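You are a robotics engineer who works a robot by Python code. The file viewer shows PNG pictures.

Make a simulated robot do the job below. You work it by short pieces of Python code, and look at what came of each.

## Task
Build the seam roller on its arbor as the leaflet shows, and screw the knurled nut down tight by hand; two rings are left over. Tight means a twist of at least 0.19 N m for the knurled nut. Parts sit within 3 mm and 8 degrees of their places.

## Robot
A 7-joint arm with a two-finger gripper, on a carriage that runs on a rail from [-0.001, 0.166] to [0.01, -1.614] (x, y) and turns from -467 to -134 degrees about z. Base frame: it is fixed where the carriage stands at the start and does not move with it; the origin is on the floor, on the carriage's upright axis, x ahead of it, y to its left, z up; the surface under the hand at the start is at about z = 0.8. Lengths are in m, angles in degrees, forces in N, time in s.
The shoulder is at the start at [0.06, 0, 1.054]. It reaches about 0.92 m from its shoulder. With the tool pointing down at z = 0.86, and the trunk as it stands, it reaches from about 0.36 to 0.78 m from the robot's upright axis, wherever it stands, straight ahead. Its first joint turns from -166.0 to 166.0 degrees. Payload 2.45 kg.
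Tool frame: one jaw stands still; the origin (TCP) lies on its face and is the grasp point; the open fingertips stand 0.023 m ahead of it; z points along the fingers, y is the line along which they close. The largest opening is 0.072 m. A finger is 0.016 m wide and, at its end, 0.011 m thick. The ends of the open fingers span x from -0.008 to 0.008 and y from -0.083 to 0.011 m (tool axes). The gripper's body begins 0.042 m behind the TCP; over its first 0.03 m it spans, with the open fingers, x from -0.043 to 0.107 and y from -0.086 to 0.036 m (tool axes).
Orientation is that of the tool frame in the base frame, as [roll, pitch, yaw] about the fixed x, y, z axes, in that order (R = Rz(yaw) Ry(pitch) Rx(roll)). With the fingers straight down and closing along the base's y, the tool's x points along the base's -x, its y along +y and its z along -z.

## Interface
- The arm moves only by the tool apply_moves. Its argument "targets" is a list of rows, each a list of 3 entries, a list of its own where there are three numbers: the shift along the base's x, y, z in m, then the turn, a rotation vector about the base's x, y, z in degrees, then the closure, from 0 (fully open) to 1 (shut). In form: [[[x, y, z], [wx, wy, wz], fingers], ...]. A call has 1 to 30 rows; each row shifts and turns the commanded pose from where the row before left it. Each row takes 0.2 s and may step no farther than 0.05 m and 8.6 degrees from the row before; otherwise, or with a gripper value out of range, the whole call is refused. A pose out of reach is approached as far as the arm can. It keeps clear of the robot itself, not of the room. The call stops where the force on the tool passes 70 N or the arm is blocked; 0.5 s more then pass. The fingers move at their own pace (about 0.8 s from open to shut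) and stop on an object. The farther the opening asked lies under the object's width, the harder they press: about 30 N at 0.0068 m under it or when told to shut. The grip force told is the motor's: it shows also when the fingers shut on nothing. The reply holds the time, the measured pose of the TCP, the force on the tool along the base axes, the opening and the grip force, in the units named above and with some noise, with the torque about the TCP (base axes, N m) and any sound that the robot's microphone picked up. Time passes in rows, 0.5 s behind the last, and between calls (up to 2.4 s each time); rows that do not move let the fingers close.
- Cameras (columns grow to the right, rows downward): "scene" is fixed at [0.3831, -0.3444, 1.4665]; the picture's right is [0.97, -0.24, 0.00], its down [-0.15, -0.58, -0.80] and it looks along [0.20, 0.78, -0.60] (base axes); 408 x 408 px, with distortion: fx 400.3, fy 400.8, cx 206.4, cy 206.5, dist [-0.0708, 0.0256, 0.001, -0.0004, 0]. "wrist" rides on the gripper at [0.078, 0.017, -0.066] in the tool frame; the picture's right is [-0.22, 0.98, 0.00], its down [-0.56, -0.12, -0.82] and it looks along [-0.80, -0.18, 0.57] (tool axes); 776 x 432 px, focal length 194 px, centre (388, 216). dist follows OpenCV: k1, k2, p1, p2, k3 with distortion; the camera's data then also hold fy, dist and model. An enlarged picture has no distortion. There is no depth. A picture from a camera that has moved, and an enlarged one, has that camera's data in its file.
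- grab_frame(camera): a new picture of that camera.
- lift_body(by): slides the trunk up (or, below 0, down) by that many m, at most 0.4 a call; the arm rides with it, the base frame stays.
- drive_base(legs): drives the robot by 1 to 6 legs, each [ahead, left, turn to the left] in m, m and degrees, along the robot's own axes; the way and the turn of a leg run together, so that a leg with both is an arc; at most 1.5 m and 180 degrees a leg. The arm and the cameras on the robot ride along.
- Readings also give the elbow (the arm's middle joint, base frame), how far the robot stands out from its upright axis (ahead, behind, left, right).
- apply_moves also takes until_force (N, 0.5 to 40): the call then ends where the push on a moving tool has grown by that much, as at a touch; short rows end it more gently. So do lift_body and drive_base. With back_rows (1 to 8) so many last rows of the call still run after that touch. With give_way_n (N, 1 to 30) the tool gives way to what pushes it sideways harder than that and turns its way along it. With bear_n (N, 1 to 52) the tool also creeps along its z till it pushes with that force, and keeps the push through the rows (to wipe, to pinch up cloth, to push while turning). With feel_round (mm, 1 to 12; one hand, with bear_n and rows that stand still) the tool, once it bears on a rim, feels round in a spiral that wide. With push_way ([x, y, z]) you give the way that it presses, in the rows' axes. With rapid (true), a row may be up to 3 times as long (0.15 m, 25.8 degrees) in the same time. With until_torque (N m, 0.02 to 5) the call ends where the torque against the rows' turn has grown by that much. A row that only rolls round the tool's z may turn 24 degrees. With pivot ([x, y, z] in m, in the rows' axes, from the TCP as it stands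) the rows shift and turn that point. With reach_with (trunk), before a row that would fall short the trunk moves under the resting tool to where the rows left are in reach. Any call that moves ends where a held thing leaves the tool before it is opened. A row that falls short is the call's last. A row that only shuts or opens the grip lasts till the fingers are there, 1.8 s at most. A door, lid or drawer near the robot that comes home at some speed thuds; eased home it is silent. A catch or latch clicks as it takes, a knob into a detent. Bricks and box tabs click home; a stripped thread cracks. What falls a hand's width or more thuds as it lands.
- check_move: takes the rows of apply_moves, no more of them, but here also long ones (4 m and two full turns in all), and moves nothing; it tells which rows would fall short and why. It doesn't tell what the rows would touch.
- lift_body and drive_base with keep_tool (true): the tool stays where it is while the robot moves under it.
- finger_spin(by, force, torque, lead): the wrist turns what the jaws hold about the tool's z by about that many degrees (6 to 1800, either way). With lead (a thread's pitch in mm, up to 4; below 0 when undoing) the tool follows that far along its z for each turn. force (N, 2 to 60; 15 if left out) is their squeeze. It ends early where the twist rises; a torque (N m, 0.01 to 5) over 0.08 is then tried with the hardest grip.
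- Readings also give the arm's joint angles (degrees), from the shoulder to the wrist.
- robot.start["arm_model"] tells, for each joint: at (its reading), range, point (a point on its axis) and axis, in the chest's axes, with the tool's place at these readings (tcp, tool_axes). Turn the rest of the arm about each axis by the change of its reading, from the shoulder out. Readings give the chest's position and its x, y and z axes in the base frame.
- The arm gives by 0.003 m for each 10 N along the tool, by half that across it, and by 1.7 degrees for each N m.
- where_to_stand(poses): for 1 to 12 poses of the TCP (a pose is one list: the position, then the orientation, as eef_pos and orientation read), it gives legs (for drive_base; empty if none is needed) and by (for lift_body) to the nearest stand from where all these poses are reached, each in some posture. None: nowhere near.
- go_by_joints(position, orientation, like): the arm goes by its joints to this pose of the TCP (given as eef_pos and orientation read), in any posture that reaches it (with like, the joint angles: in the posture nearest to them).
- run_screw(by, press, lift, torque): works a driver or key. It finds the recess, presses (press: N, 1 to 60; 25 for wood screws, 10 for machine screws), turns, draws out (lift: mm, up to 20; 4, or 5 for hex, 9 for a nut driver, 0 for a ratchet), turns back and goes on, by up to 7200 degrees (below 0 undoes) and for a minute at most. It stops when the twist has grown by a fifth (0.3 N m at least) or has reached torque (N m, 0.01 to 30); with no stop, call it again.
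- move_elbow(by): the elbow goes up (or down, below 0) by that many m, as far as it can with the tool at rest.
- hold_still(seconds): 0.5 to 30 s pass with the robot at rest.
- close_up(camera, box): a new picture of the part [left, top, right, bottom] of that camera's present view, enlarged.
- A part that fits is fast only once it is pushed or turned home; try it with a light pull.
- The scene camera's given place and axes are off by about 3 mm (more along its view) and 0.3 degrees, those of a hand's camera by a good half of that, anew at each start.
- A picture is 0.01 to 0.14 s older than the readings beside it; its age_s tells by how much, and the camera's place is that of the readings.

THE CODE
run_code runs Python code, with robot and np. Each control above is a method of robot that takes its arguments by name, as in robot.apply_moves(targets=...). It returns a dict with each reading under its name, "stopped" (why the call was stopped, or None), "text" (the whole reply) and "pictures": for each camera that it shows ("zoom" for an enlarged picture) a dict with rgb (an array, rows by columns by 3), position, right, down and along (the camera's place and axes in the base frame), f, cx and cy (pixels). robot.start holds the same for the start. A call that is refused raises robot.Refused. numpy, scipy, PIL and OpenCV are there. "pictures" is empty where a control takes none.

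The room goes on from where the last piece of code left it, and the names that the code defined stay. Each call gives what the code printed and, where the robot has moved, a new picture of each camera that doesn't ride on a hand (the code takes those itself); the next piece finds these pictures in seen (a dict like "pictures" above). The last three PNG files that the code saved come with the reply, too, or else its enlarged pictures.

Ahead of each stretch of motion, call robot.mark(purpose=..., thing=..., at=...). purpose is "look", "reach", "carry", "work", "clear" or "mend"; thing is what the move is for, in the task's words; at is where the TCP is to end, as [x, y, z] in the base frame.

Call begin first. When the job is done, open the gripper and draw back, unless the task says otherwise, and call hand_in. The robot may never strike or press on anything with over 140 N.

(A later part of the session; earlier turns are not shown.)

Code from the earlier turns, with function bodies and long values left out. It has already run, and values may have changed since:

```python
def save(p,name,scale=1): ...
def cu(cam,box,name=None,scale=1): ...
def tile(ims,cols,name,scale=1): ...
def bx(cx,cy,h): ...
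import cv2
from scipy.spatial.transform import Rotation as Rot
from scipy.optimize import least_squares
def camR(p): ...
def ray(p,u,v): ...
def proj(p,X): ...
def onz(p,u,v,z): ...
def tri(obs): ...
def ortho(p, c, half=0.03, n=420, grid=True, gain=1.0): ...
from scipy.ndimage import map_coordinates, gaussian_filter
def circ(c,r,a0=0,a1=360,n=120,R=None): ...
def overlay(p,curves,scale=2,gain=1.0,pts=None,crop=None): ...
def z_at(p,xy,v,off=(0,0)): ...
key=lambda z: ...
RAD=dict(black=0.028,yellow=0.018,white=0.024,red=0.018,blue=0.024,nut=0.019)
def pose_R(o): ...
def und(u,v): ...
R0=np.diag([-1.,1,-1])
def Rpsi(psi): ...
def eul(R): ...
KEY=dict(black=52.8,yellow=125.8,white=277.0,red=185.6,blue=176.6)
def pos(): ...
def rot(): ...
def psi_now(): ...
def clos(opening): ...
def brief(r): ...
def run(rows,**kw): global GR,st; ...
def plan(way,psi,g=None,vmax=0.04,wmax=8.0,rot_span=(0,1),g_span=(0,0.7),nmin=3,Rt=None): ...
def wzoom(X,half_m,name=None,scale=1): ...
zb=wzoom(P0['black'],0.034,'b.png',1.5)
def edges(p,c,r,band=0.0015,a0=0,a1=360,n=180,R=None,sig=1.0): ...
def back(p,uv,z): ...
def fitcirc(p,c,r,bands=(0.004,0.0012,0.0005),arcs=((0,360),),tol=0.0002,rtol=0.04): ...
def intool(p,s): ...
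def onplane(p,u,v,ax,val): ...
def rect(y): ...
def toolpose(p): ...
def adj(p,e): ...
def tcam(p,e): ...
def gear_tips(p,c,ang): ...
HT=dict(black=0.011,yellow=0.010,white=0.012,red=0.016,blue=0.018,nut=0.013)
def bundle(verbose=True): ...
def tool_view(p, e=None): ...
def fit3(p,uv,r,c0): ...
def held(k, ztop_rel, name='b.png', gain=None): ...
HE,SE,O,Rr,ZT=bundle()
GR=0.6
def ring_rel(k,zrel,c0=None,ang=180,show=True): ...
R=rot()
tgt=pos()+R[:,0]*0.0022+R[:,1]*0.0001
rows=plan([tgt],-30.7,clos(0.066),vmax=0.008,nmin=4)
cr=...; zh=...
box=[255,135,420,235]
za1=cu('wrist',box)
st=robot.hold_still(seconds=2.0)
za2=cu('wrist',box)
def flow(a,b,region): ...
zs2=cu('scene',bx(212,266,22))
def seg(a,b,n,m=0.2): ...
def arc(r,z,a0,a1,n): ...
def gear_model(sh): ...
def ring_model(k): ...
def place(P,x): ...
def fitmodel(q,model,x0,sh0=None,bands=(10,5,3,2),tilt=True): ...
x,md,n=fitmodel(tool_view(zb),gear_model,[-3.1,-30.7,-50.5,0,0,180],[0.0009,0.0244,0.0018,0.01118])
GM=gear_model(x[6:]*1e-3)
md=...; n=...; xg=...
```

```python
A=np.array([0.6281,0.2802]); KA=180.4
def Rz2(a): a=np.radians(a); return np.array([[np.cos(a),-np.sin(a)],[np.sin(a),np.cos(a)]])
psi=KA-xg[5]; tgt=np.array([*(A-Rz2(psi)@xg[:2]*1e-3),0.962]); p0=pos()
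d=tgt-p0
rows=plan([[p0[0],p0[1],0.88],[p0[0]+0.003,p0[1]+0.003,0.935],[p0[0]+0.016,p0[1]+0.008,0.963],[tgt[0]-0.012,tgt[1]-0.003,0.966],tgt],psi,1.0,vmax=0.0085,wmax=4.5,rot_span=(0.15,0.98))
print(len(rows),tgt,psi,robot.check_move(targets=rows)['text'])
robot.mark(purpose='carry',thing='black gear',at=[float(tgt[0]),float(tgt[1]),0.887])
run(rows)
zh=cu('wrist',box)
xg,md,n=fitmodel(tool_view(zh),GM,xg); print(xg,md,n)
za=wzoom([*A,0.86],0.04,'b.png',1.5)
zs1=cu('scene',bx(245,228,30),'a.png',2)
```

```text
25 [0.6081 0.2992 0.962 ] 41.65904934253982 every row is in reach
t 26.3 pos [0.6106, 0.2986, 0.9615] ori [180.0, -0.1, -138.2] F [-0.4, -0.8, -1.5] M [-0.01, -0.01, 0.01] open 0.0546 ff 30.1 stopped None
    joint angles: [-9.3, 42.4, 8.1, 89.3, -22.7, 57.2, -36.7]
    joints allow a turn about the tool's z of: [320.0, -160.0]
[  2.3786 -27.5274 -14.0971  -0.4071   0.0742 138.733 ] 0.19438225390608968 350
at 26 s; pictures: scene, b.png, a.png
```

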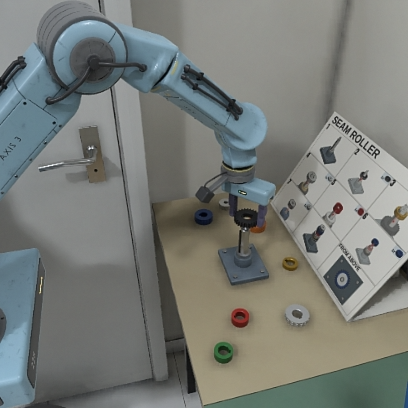

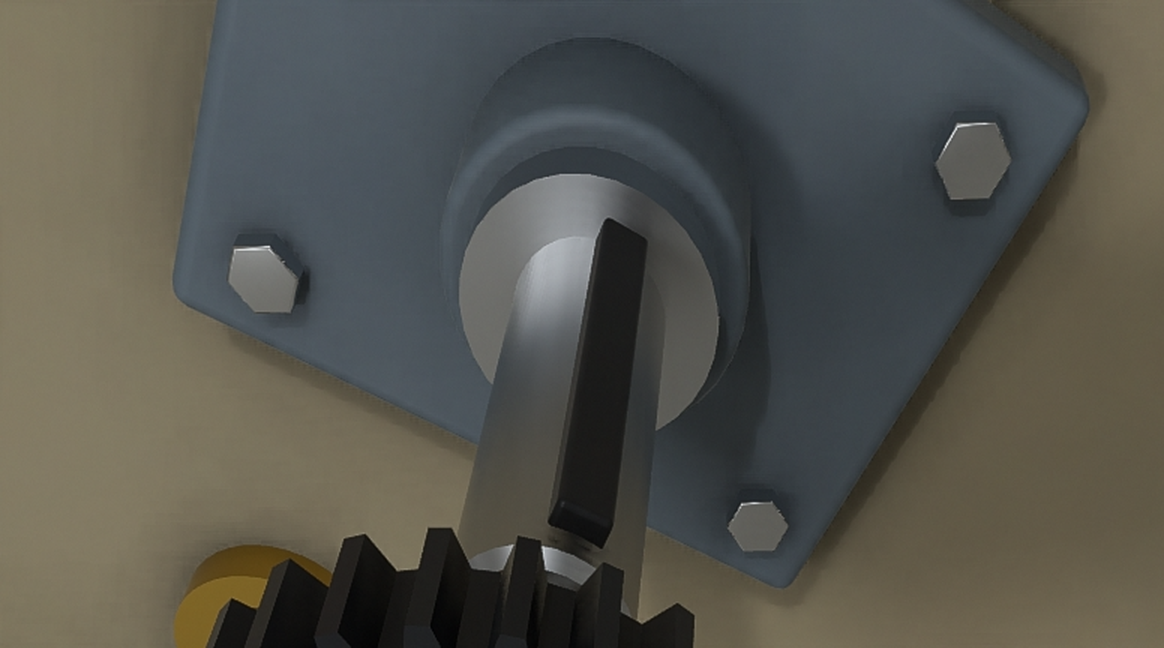

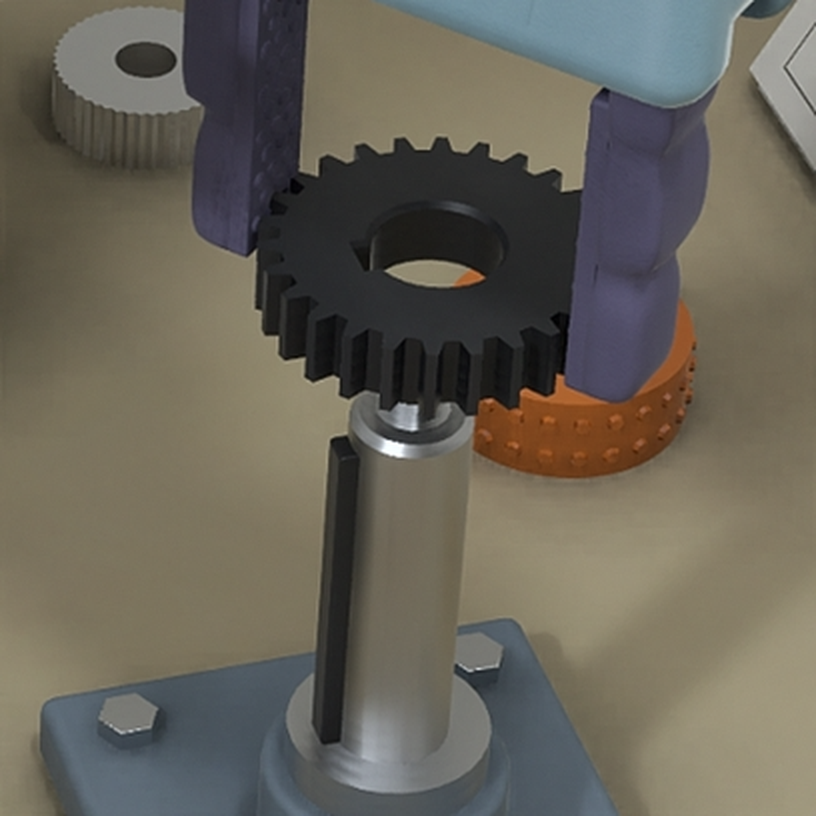

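```python
ZC=0.846
def arbor_model(sh=(0.01248,0.003,0.063,0.017)):
    kr,kw,kh,rc=sh
    L=[arc(rc,0,-180,179,150),seg([kr,-kw,0],[kr,kw,0],8)]
    return np.vstack([l[0] for l in L]),np.vstack([l[1] for l in L])
za_b=wzoom([*A,0.86],0.04); zs1b=cu('scene',bx(245,228,30))
for z,s_ in ((za,zs1),(za_b,zs1b)):
    t,R=toolpose(z); print('tool',t,eul(R))
    q=adj(z,HE)
    cc,r,uv,sd=fitcirc(q,[*A,ZC],0.017,bands=(0.003,0.0008,0.0004),arcs=((70,340),)); print(' collar',cc,r,len(uv),fit3(q,uv,0.017,cc))
    print(' bolts',[onz(q,u/1.5-.2,v/1.5-.2,0.8177)-O[b] for b,(u,v) in dict(b1=(973,160.5),b2=(264,279),b4=(758,526)).items()])
    print(' gear',t+R@R0@(xg[:3]*1e-3))
    g=t+R@R0@(xg[:3]*1e-3)
    print(' gear scene',fitmodel(adj(s_,SE),GM,[*(g*1e3),0,0,180.4],bands=(5,3,2),tilt=False), fitcirc(adj(s_,SE),g,0.01117)[:2])
```

```text
tool [0.6087 0.2977 0.962 ] [ 179.9474   -0.3071 -138.2819]
 collar [0.6269 0.2795 0.846 ] 0.017001967524203188 176 (array([0.6269, 0.2795, 0.846 ]), np.float64(0.03818038841827117))
 bolts [array([-0.0013, -0.0007, -0.    ]), array([ 0.0625, -0.0001, -0.0001]), array([-0.0015, -0.0007,  0.0003])]
 gear [0.6287 0.2787 0.9478]
 gear scene (array([631.0557, 282.6676, 944.7552,  -0.    ,  -0.    , 180.5219]), 0.21243975920545388, 319) (array([0.6296, 0.2789, 0.9478]), np.float64(0.011142463898877018))
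tool [0.6087 0.2977 0.962 ] [ 179.9474   -0.3071 -138.2819]
 collar [0.6269 0.2795 0.846 ] 0.016999566088537636 176 (array([0.6269, 0.2795, 0.846 ]), np.float64(0.04458393675643916))
 bolts [array([-0.0013, -0.0007, -0.    ]), array([ 0.0625, -0.0001, -0.0001]), array([-0.0015, -0.0007,  0.0003])]
 gear [0.6287 0.2787 0.9478]
 gear scene (array([630.9896, 282.508 , 944.887 ,  -0.    ,   0.    , 180.5139]), 0.21989850224545768, 321) (array([0.6296, 0.279 , 0.9478]), np.float64(0.011143415322274735))
at 26 s; pictures: 148_zoom.png, 149_zoom.png
```

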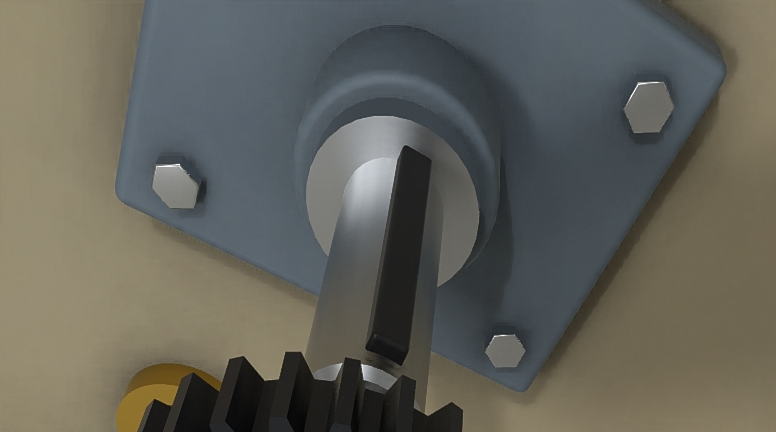

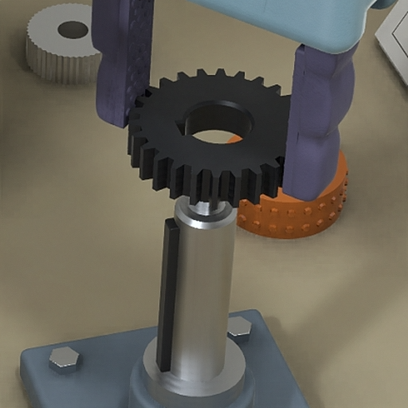

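```python
def rel(d,n=4,g=None,w=(0,0,0)):
    v=np.minimum(np.minimum(np.arange(1,n+1),np.arange(n,0,-1))/2.0,1); v=v/v.sum(); g=GR if g is None else g
    return [[np.array(d)*a,np.array(w)*a,g] for a in v]
run(rel([-0.0016,0.0009,-0.0195],5))
zh=cu('wrist',box); overlay(zh,[],1.6,1.6).save('b.png')
xg,md,n=fitmodel(tool_view(zh),GM,xg); print(xg,md,n)
za=wzoom([*A,0.86],0.04); t,R=toolpose(za); print('tool',t,eul(R)); q=adj(za,HE)
cc,r,uv,sd=fitcirc(q,[*A,ZC],0.017,bands=(0.003,0.0008,0.0004),arcs=((70,340),)); c3,_=fit3(q,uv,0.017,cc); g=t+R@R0@(xg[:3]*1e-3); print('collar',c3,'gear',g,'diff',g-c3)
ct,r,uv,sd=fitcirc(q,c3+[0,0,0.08],0.005,bands=(0.0015,0.0006,0.0003),rtol=0.08,tol=0.0001); print('top',ct,r,len(uv),g-ct)
zs1=cu('scene',bx(245,228,22),'a.png',2)
print(fitcirc(adj(zs1,SE),[g[0],g[1],ZC+g[2]-c3[2]],0.01117)[:2])
```

```text
t 27.8 pos [0.6074, 0.2979, 0.9444] ori [-179.8, -0.2, -138.5] F [-0.2, 0.0, -1.5] M [0.02, -0.01, -0.01] open 0.0546 ff 29.2 stopped None
    joint angles: [-9.5, 43.6, 8.0, 90.5, -22.2, 54.3, -35.4]
    joints allow a turn about the tool's z of: [320.0, -160.0]
[  2.3708 -27.5243 -14.0843  -0.3944   0.0611 138.7338] 0.18645487256066473 352
tool [0.6074 0.2973 0.9426] [-179.8971   -0.3189 -138.3121]
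collar [0.6281 0.2787 0.8443] gear [0.6274 0.2782 0.9286] diff [-0.0007 -0.0004  0.0842]
Traceback (most recent call last):
  File "code26", line 10, in <module>
    ct,r,uv,sd=fitcirc(q,c3+[0,0,0.08],0.005,bands=(0.0015,0.0006,0.0003),rtol=0.08,tol=0.0001); print('top',ct,r,len(uv),g-ct)
               ~~~~~~~^^^^^^^^^^^^^^^^^^^^^^^^^^^^^^^^^^^^^^^^^^^^^^^^^^^^^^^^^^^^^^^^^^^^^^^^^
  File "code12", line 21, in fitcirc
    q=Q[rng.choice(len(Q),3,replace=False)]
        ~~~~~~~~~~^^^^^^^^^^^^^^^^^^^^^^^^
ValueError: a must be a positive integer unless no samples are taken
at 28 s; pictures: scene, b.png
```

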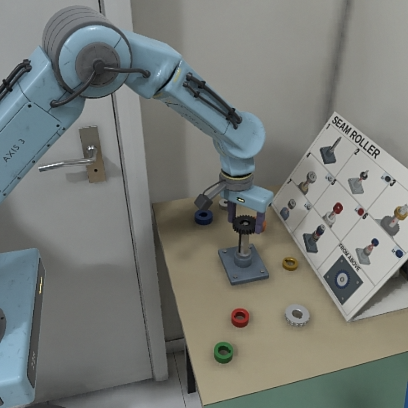

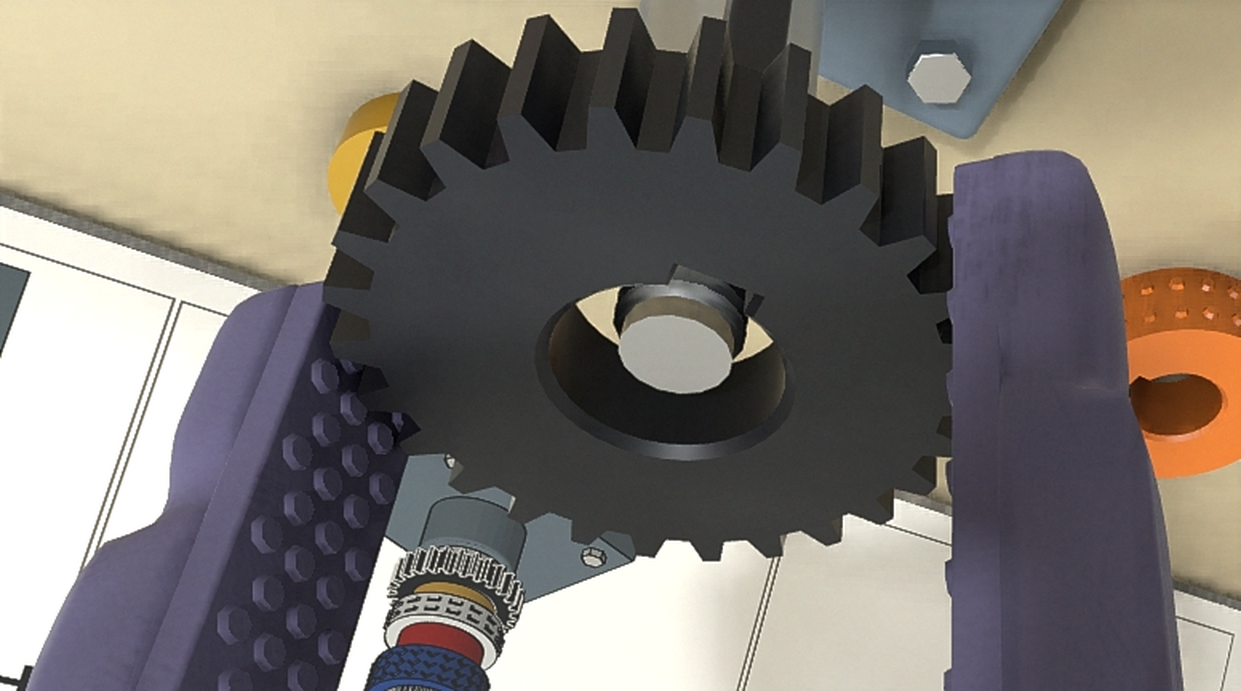

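```python
zh=cu('wrist',box); za=wzoom([*A,0.86],0.04); t,R=toolpose(za); print('tool',t,eul(R)); q=adj(za,HE)
cc,r,uv,sd=fitcirc(q,[*A,ZC],0.017,bands=(0.003,0.0008,0.0004),arcs=((70,340),)); c3,_=fit3(q,uv,0.017,cc); g=t+R@R0@(xg[:3]*1e-3); print('collar',c3,'gear',g,'diff',g-c3)
ct,r,uv,sd=fitcirc(adj(zh,HE),c3+[0,0,0.08],0.005,bands=(0.0015,0.0006,0.0003),rtol=0.08,tol=0.0001); print('top',ct,r,len(uv),g-ct)
zs1=cu('scene',bx(245,228,22),'a.png',2)
print(fitcirc(adj(zs1,SE),[g[0],g[1],ZC+g[2]-c3[2]],0.01117)[:2])
```

```text
tool [0.6074 0.2973 0.9426] [-179.8971   -0.3189 -138.3121]
collar [0.6281 0.2787 0.8443] gear [0.6274 0.2782 0.9286] diff [-0.0007 -0.0004  0.0842]
top [0.6288 0.2789 0.9243] 0.005056963389220626 228 [-0.0013 -0.0007  0.0042]
(array([0.6263, 0.2778, 0.9302]), np.float64(0.010628123965739892))
at 28 s; pictures: a.png
```

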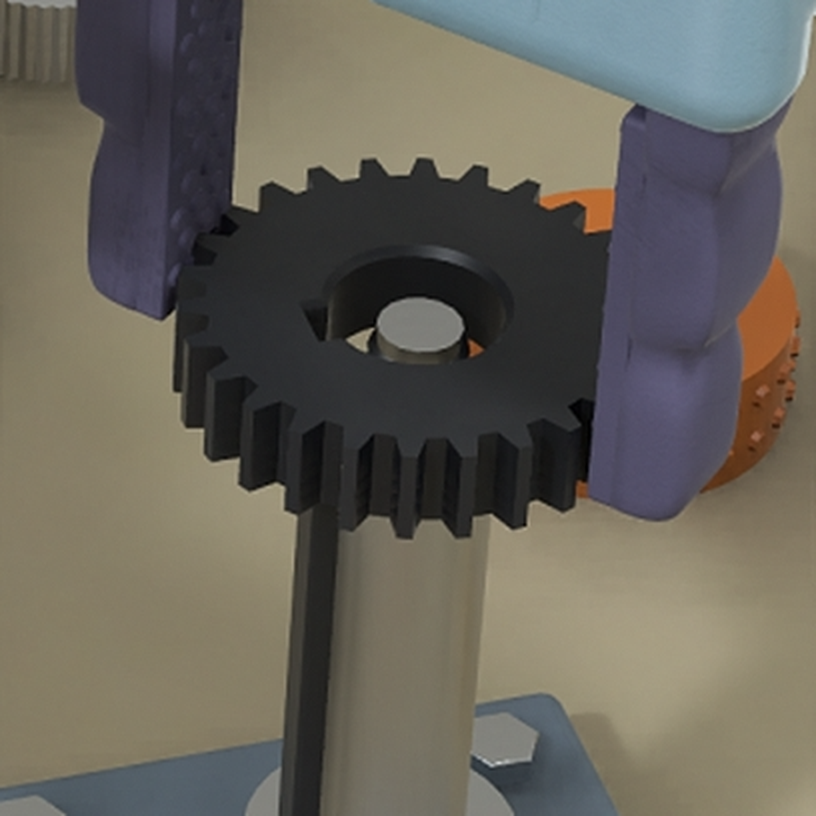

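```python
rows=[[[0.0004,0.0003,-0.0015],[0,0,0],1],[[0.0002,0.0001,-0.002],[0,0,0],1]]+[[[0,0,-0.002],[0,0,0],1]]*5+[[[0,0,-0.0045],[0,0,0],1]]*9+[[[0,0,-0.0025],[0,0,0],1]]
print(sum(r[0][2] for r in rows))
run(rows,until_force=9)
zh=cu('wrist',[235,125,440,300]); overlay(zh,[],1.6,1.6).save('b.png')
print(fitmodel(tool_view(zh),GM,xg))
zs1=cu('scene',bx(245,240,30),'a.png',2)
```

```text
-0.056499999999999995
t 31.5 pos [0.608, 0.2991, 0.8876] ori [-179.8, -0.2, -138.5] F [-0.5, 1.0, -2.1] M [0.05, 0.0, -0.01] open 0.0546 ff 29.3 stopped None
    joint angles: [-9.8, 48.9, 7.4, 91.4, -21.1, 46.9, -32.4]
    joints allow a turn about the tool's z of: [320.0, -160.0]
(array([  2.3041, -27.5434, -14.1045,  -0.3908,   0.1487, 138.7323]), 0.18465742179670053, 286)
at 32 s; pictures: scene, b.png, a.png
```

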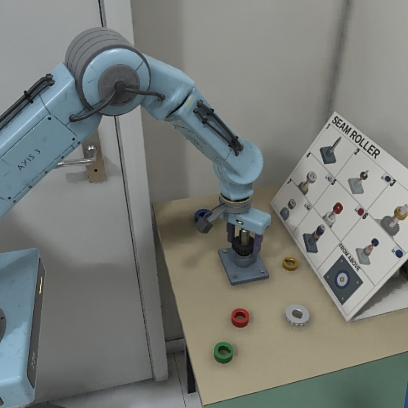

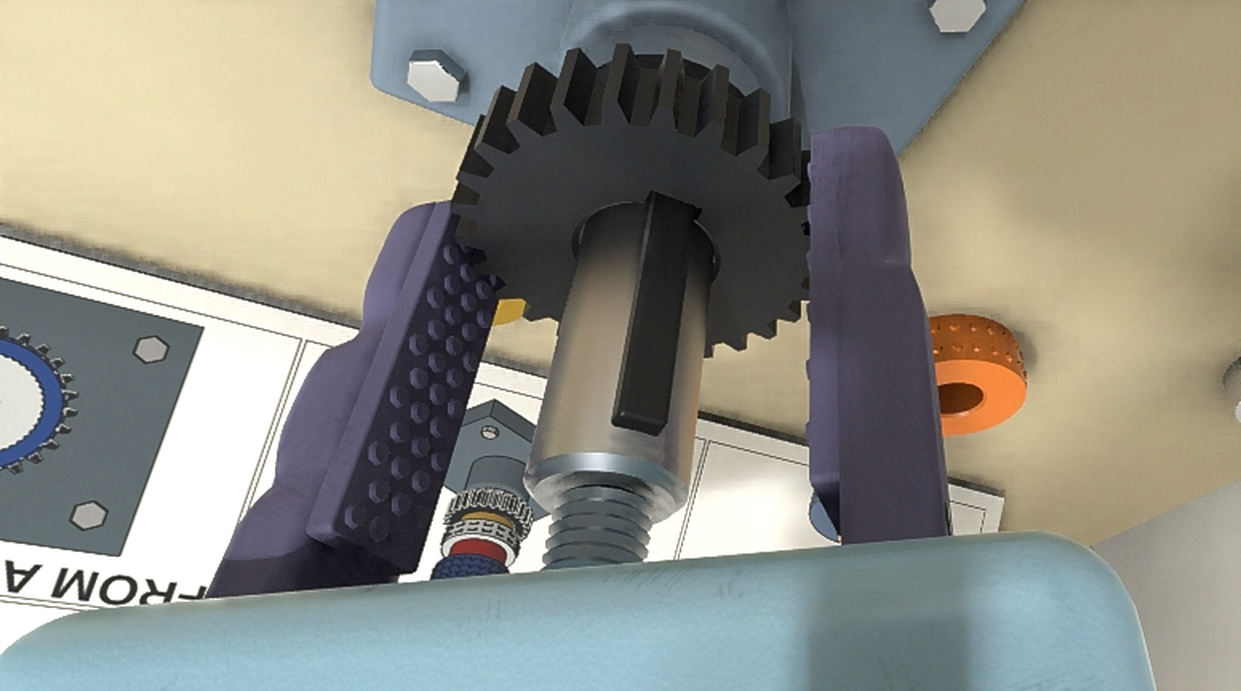

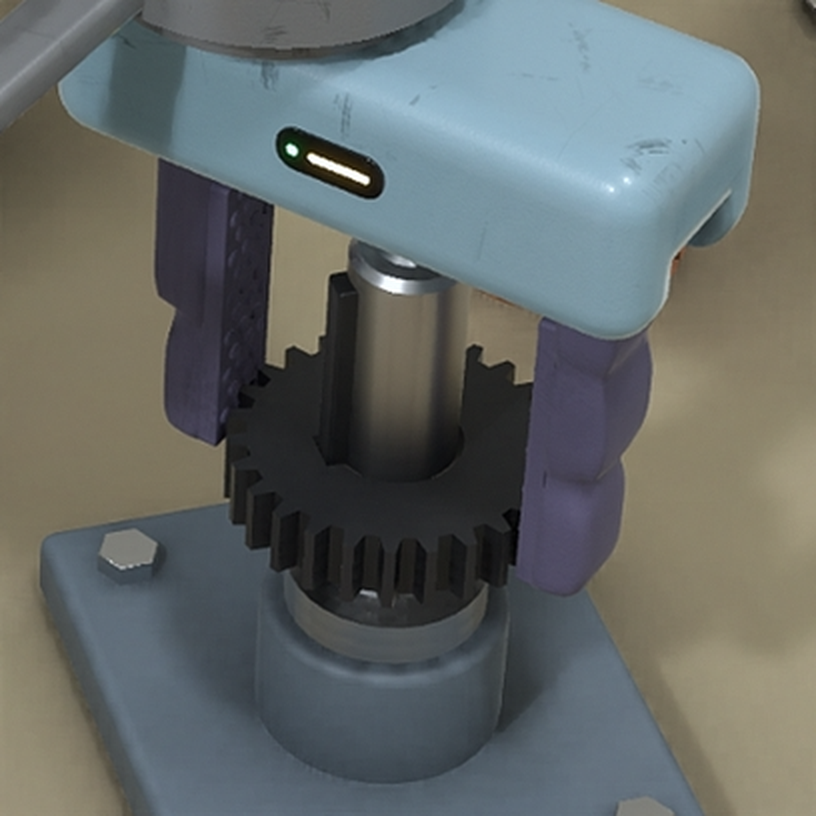

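```python
zthread=cu('wrist',[295,235,365,275]); st_thread=st
R=rot(); y=R[:,1].copy(); y[2]=0
robot.mark(purpose='clear',thing='black gear',at=[float(a) for a in pos()+y*0.004+[0,0,0.075]])
run([[[0,0,0],[0,0,0],clos(0.058)],[y*0.002,[0,0,0],clos(0.064)],[y*0.002+[0,0,0.002],[0,0,0],clos(0.064)]])
zs1=cu('scene',bx(245,240,30),'a.png',2)
zh=cu('wrist',[235,110,440,285]); overlay(zh,[],1.6,1.6).save('b.png')
print(fitmodel(adj(zh,HE),GM,[*(A*1e3),858,0,0,180.4],bands=(8,5,3,2)))
overlay(zthread,[],1.6,1.6).save('c.png')
```

```text
t 32.5 pos [0.6071, 0.3016, 0.8889] ori [-179.9, -0.2, -138.5] F [0.9, 0.1, -0.1] M [-0.03, 0.04, -0.03] open 0.0635 ff 0.0 stopped None
    joint angles: [-10.1, 48.7, 7.4, 91.6, -21.1, 47.0, -32.1]
    joints allow a turn about the tool's z of: [320.0, -160.0]
(array([627.9884, 278.4231, 857.6688,  -0.1038,   0.2426, 180.0411]), 0.1909333684060915, 297)
at 32 s; pictures: scene, a.png, b.png, c.png
```

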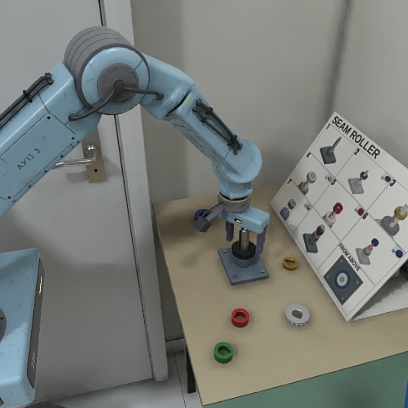

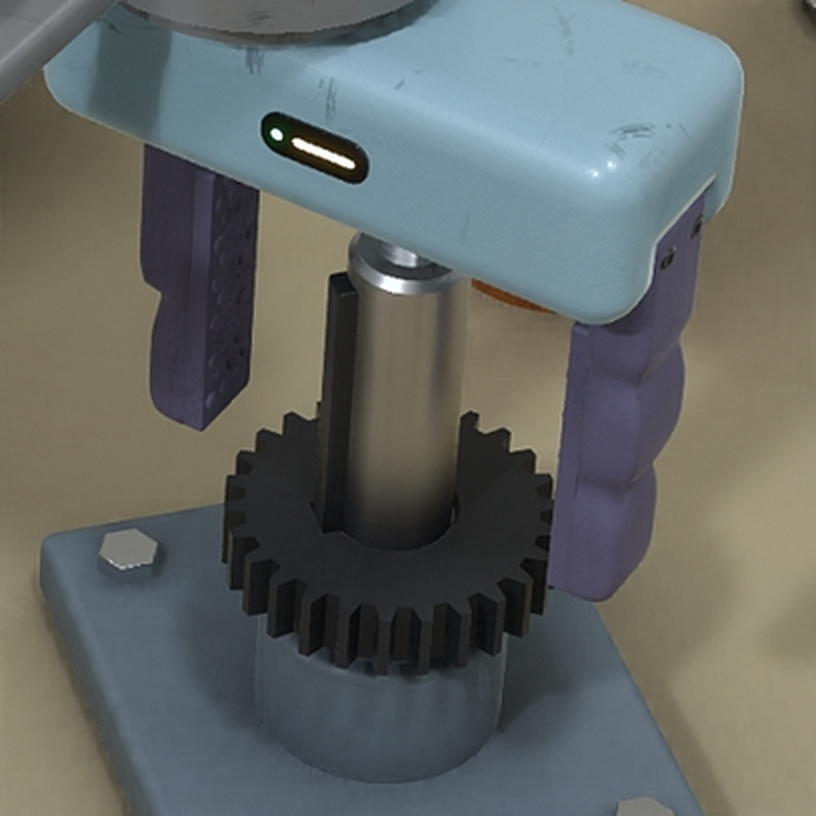

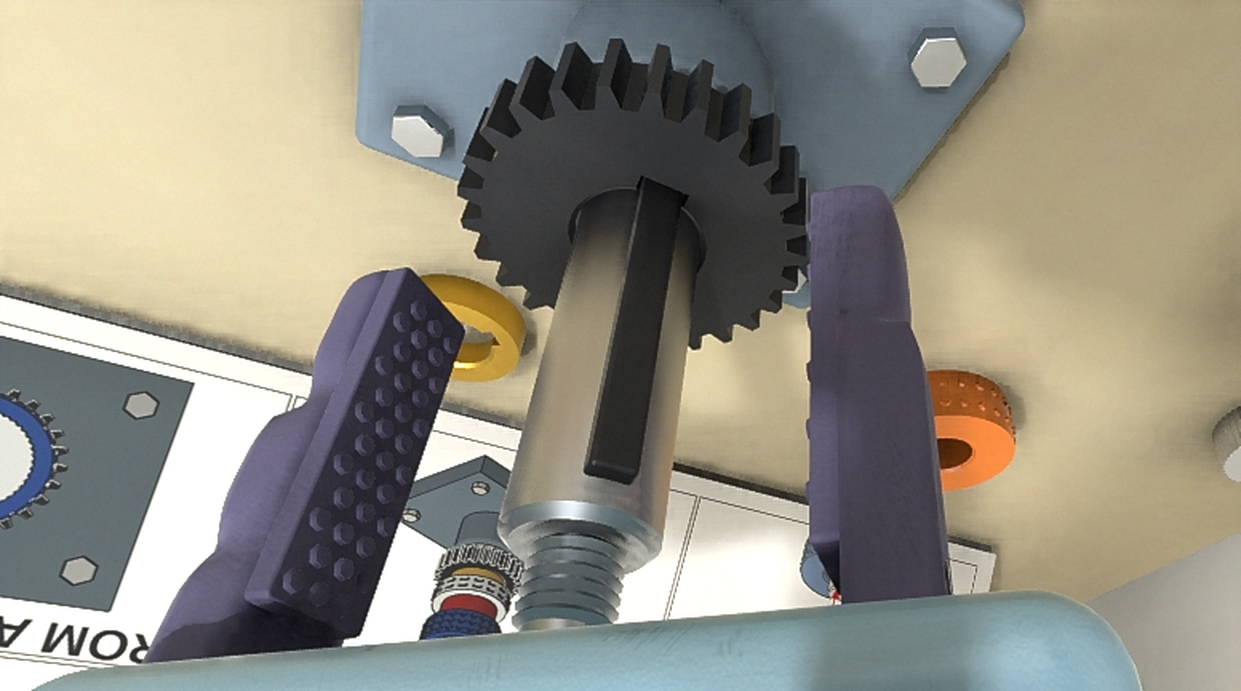

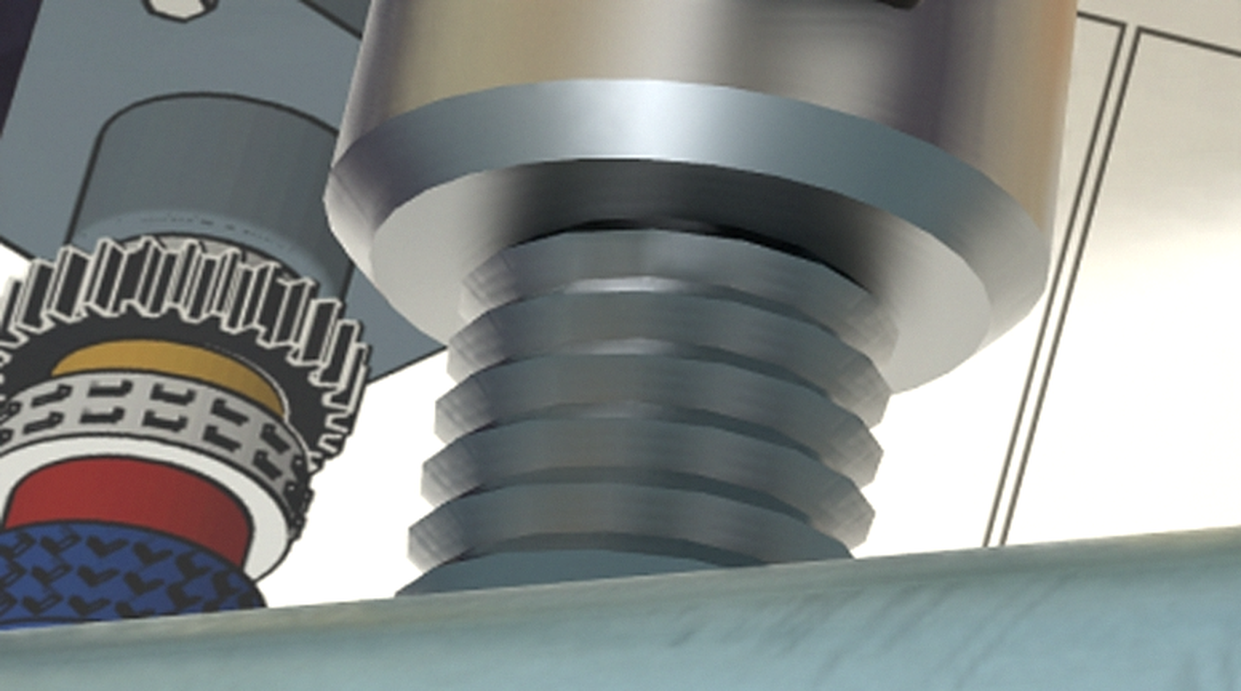

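```python
def boxpts(x,y,z,s=0.004):
    g=[np.linspace(a,b,max(2,int((b-a)/s)+1)) for a,b in(x,y,z)]; return np.stack(np.meshgrid(*g),-1).reshape(-1,3)
def handpts(op):
    return np.vstack([boxpts((-.008,.008),(0,.012),(0,.023)),boxpts((-.008,.008),(0,.016),(-.042,0)),boxpts((-.008,.008),(-op-.014,-op-.002),(0,.023)),boxpts((-.008,.008),(-op-.018,-op-.002),(-.042,0)),
      boxpts((-.022,.022),(-.086,.025),(-.08,-.042)),boxpts((-.043,-.02),(-.017,.017),(-.09,-.05)),boxpts((.07,.107),(-.002,.036),(-.10,-.05)),boxpts((-.045,.045),(-.045,.045),(-.2,-.085),0.008)])
STACK=[(0.028,0.858),(0.0128,0.914),(0.006,0.927)]
def clearance(rows):
    p=pos();R=rot();best=dict(arbor=9,leaf=9,wall=9,table=9); g0=GR
    for d,w,g in rows:
        for i in range(3):
            p=p+np.array(d)/3; R=Rot.from_rotvec(np.array(w)/3,degrees=True).as_matrix()@R
            X=handpts(0.072*(1-g))@R.T+p; rr=np.linalg.norm(X[:,:2]-A,axis=1)
            for r,z in STACK: best['arbor']=min(best['arbor'],np.hypot(np.maximum(rr-r,0),np.maximum(X[:,2]-z,0)).min())
            best['leaf']=min(best['leaf'],((0.779+0.56*(X[:,2]-0.803)-X[:,0])*0.872).min()); best['wall']=min(best['wall'],0.575-X[:,1].max()); best['table']=min(best['table'],X[:,2].min()-0.8)
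    return {k:round(float(v),4) for k,v in best.items()}
k='yellow'; psi=KEY[k]-180; tcp=O[k]+Rpsi(psi)[:,1]*(RAD[k]+0.002); tcp[2]=0.846
p0=pos()
rows=plan([[p0[0],p0[1],0.935],[p0[0]+0.008,p0[1]-0.002,0.962],[p0[0]+0.06,p0[1]-0.013,0.968],[tcp[0]-0.03,tcp[1]+0.006,0.945],[tcp[0]-0.002,tcp[1],0.89],tcp],psi,clos(0.048),vmax=0.022,rot_span=(0.2,0.78),g_span=(0.55,0.8))
rows+=[[[0,0,0],[0,0,0],rows[-1][2]]]
print(len(rows),clearance(rows),robot.check_move(targets=rows)['text'])
```

```text
24 {'arbor': 0.0055, 'leaf': 0.0204, 'wall': 0.2013, 'table': 0.023} every row is in reach
at 32 s; pictures: scene
```

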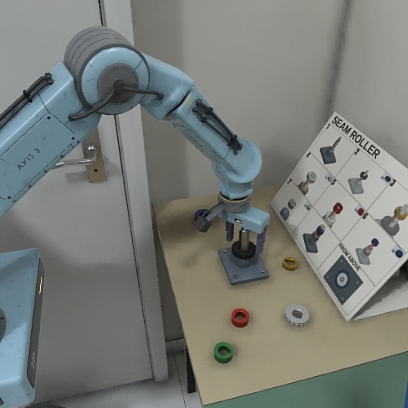

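```python
robot.mark(purpose='reach',thing='yellow spacer ring',at=[float(tcp[0]),float(tcp[1]),0.825])
run(rows)
RNUT=0.0062
def ring_pose(k,c_mm,ang=180,show=True,coarse=True):
    c=np.array(c_mm[:3])*1e-3
    w=robot.grab_frame(camera='wrist')['pictures']['wrist']
    uv=proj(tool_view(w),np.vstack([circ(c,RAD[k]+0.006),circ(c-[0,0,HT[k]],RAD[k]+0.005)])); lo=uv.min(0); hi=uv.max(0)
    z=cu('wrist',[float(lo[0]),float(lo[1]),float(hi[0]),float(hi[1])]); q=tool_view(z)
    if coarse: c,r,uvo,sd=fitcirc(q,c,Rr[k],bands=(0.004,0.0012,0.0005),rtol=0.04)
    M=ring_model(k); x,md,n=fitmodel(q,M,[*(c*1e3),0,0,ang],bands=(12,8,5,3,2))
    t,R=toolpose(z); print(k,'in tool',x,round(md,2),n,'base',t+R@R0@(x[:3]*1e-3),'tool',t)
    if show: overlay(q,[place(M[0],x)],1.5,1.3).save('b.png')
    return x,z
def expect(k,X=None):
    t,R=toolpose(robot.grab_frame(camera='wrist')['pictures']['wrist']); return R0@R.T@((O[k] if X is None else X)-t)*1e3
print(tcp,expect(k))
xr,zh=ring_pose(k,expect(k))
```

```text
t 37.4 pos [0.7505, 0.265, 0.8453] ori [-180.0, -0.3, 125.9] F [0.0, -1.5, 0.3] M [-0.02, 0.0, 0.0] open 0.0475 ff 0.1 stopped None
    joint angles: [-14.0, 72.2, -14.3, 46.6, -5.1, 73.9, 35.8]
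    joints allow a turn about the tool's z of: [160.0, -230.0]
[0.7524 0.2655 0.846 ] [  1.0116 -19.4641 -35.4799]
yellow in tool [  1.9773 -19.7666 -35.0601   0.0838  -0.2828 179.6342] 0.2 273 base [0.7365 0.2529 0.8102] tool [0.7514 0.2659 0.8453]
at 37 s; pictures: scene, b.png
```

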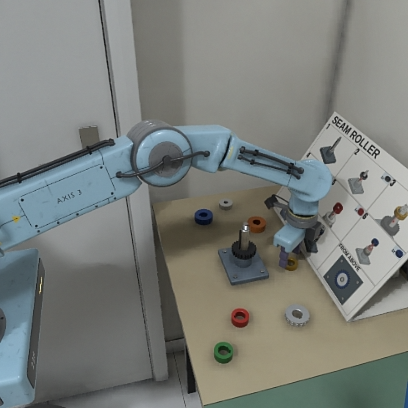

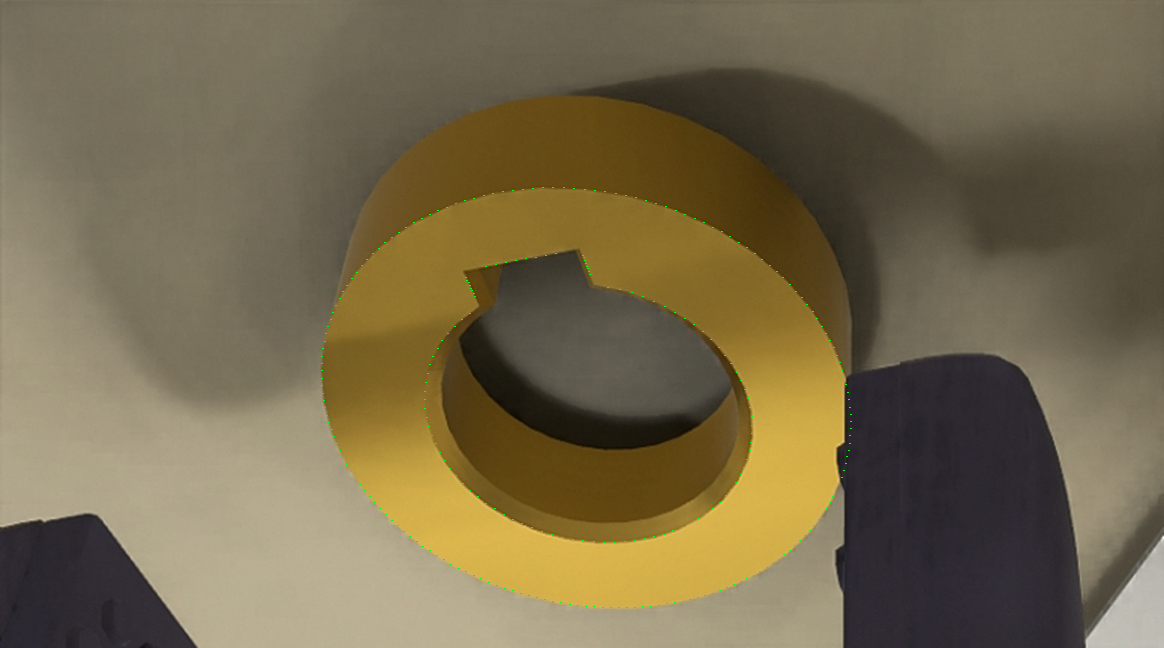

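```python
def grasp(k,xr,tipgap=0.0015,gap=0.0018,rg=None):
    rg=RAD[k] if rg is None else rg
    d=np.array([xr[0]*1e-3,xr[1]*1e-3+rg+gap,xr[2]*1e-3-HT[k]+0.023+tipgap]); d[:2]=Rz2(psi_now())@d[:2]
    print('shift',d)
    run(rel(d,5)+[[[0,0,0],[0,0,0],1.0]])
    return ring_pose(k,[0,-rg*1e3+0.5,(HT[k]-0.023-tipgap)*1e3],xr[5])
xr[0]-=0.4
xh,zh=grasp(k,xr)
```

```text
shift [ 0.001  -0.0013 -0.0206]
t 39.4 pos [0.753, 0.2652, 0.8249] ori [180.0, -0.2, 125.9] F [0.1, -0.4, 0.8] M [0.02, 0.0, 0.01] open 0.0343 ff 29.8 stopped None
    joint angles: [-13.8, 74.3, -14.1, 45.5, -4.6, 72.6, 36.3]
    joints allow a turn about the tool's z of: [160.0, -230.0]
yellow in tool [ -0.0085 -17.1946 -14.3256   0.2316  -0.2509 181.5424] 0.2 237 base [0.7379 0.2553 0.81  ] tool [0.7519 0.2653 0.8243]
at 39 s; pictures: scene, b.png
```

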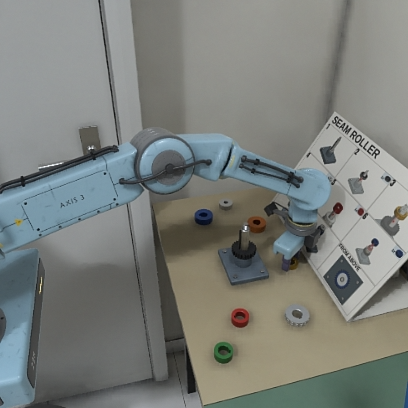

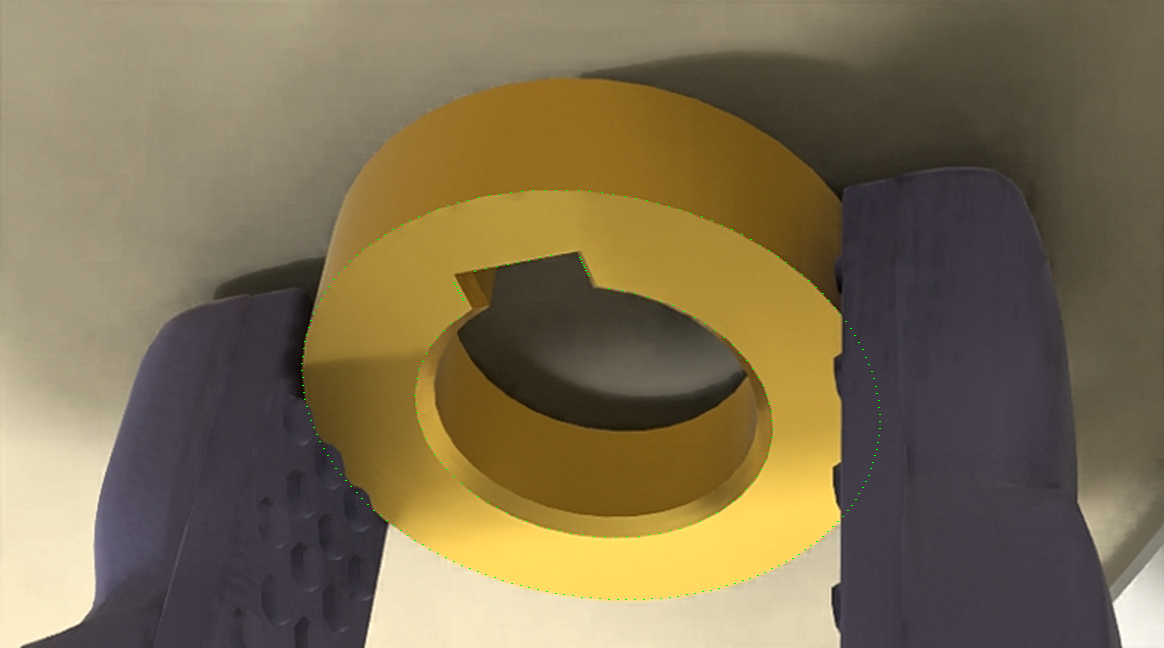

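```python
def hover_target(k,xh,up=0.009):
    psi=KA-xh[5]; return psi,np.array([*(A-Rz2(psi)@xh[:2]*1e-3),0.9266+up+HT[k]-xh[2]*1e-3])
psi,tgt=hover_target(k,xh); p0=pos()
rows=plan([[p0[0]-0.002,p0[1],0.875],[p0[0]-0.022,p0[1]+0.006,0.935],[tgt[0]+0.055,tgt[1]-0.014,0.964],[tgt[0]+0.015,tgt[1]-0.004,0.964],tgt],psi,1.0,vmax=0.0105,wmax=4.5,rot_span=(0.25,0.95))
rows+=[[[0,0,0],[0,0,0],1.0]]
cl=clearance(rows); print(len(rows),tgt,psi,cl,robot.check_move(targets=rows)['text'])
assert cl['arbor']>0.008
robot.mark(purpose='carry',thing='yellow spacer ring',at=[float(tgt[0]),float(tgt[1]),0.886])
run(rows)
xh,zh=ring_pose(k,xh,xh[5],coarse=False)
za=wzoom([*A,0.865],0.045); t,R=toolpose(za)
xa,md,n=fitmodel(adj(za,HE),GM,[*(A*1e3),858,0,0,180.2],bands=(14,10,6,3,2),tilt=False); g=t+R@R0@(xh[:3]*1e-3)
print(xa,md,n,'diff',g*1e3-xa[:3])
overlay(adj(za,HE),[place(GM[0],xa)],1.5,1.5).save('a.png')
zs1=cu('scene',bx(245,228,25),'c.png',1.5); print(fitcirc(adj(zs1,SE),[g[0],g[1],0.858+g[2]-xa[2]*1e-3],RAD[k])[:2])
```

```text
27 [0.6285 0.2974 0.9599] -1.1423838430543185 {'arbor': 0.0099, 'leaf': 0.0101, 'wall': 0.2021, 'table': 0.003} every row is in reach
t 45.0 pos [0.6264, 0.2976, 0.9601] ori [-179.9, 0.2, 178.9] F [0.4, 0.6, 0.3] M [0.03, 0.0, 0.01] open 0.0343 ff 30.2 stopped None
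    joint angles: [-15.7, 44.2, -2.8, 85.2, -13.5, 59.1, -2.5]
    joints allow a turn about the tool's z of: [270.0, -200.0]
yellow in tool [  0.0435 -17.1937 -14.3748   0.2356  -0.269  180.407 ] 0.19 234 base [0.6269 0.2807 0.9449] tool [0.6272 0.2979 0.9593]
[627.7579 280.4733 856.4659   0.       0.     180.1515] 0.1951669182631487 298 diff [-0.8787  0.2043 88.4654]
(array([0.6268, 0.2799, 0.9465]), np.float64(0.017971513534389996))
at 45 s; pictures: scene, b.png, a.png, c.png
```

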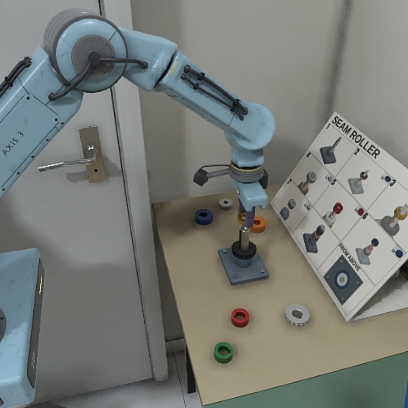

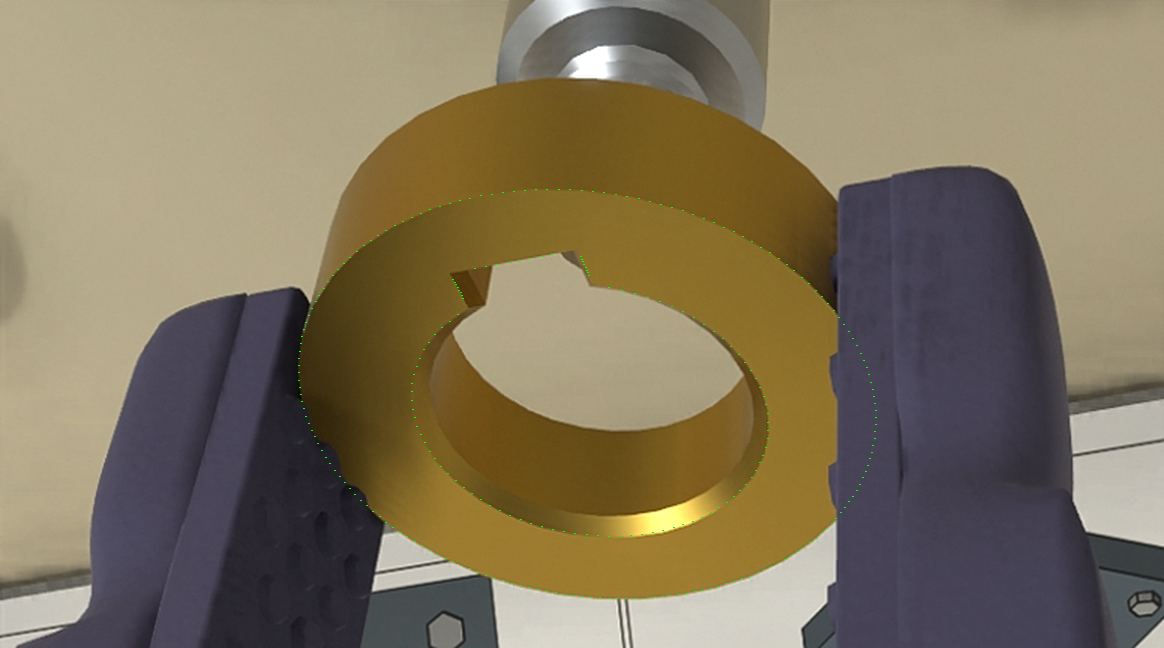

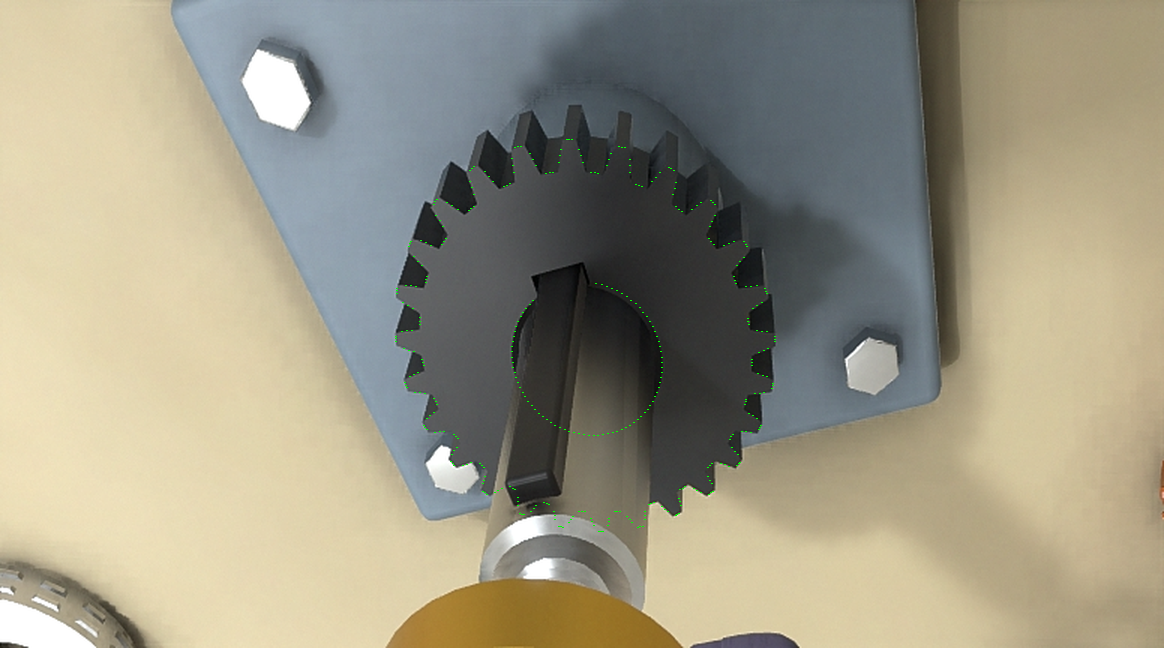

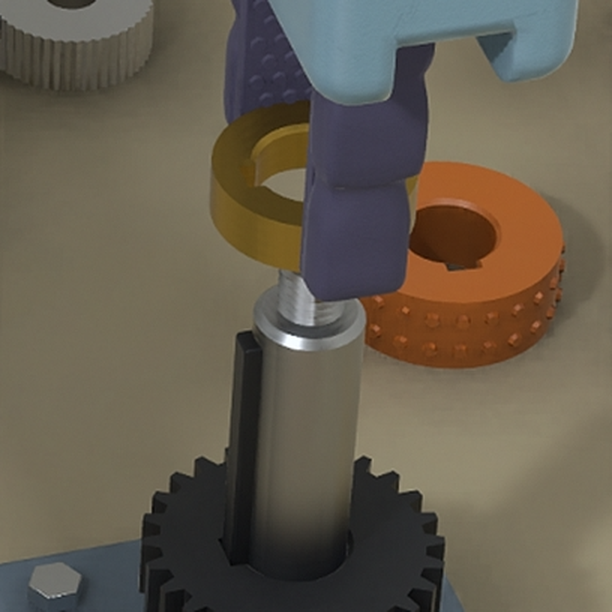

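```python
def keyview(z,x,name='a.png',gain=1.4):
    ortho(tool_view(z),x[:3]*1e-3,half=0.016,n=961,gain=gain).save(name)
keyview(zh,xh)
```

```text
at 45 s; pictures: a.png
```

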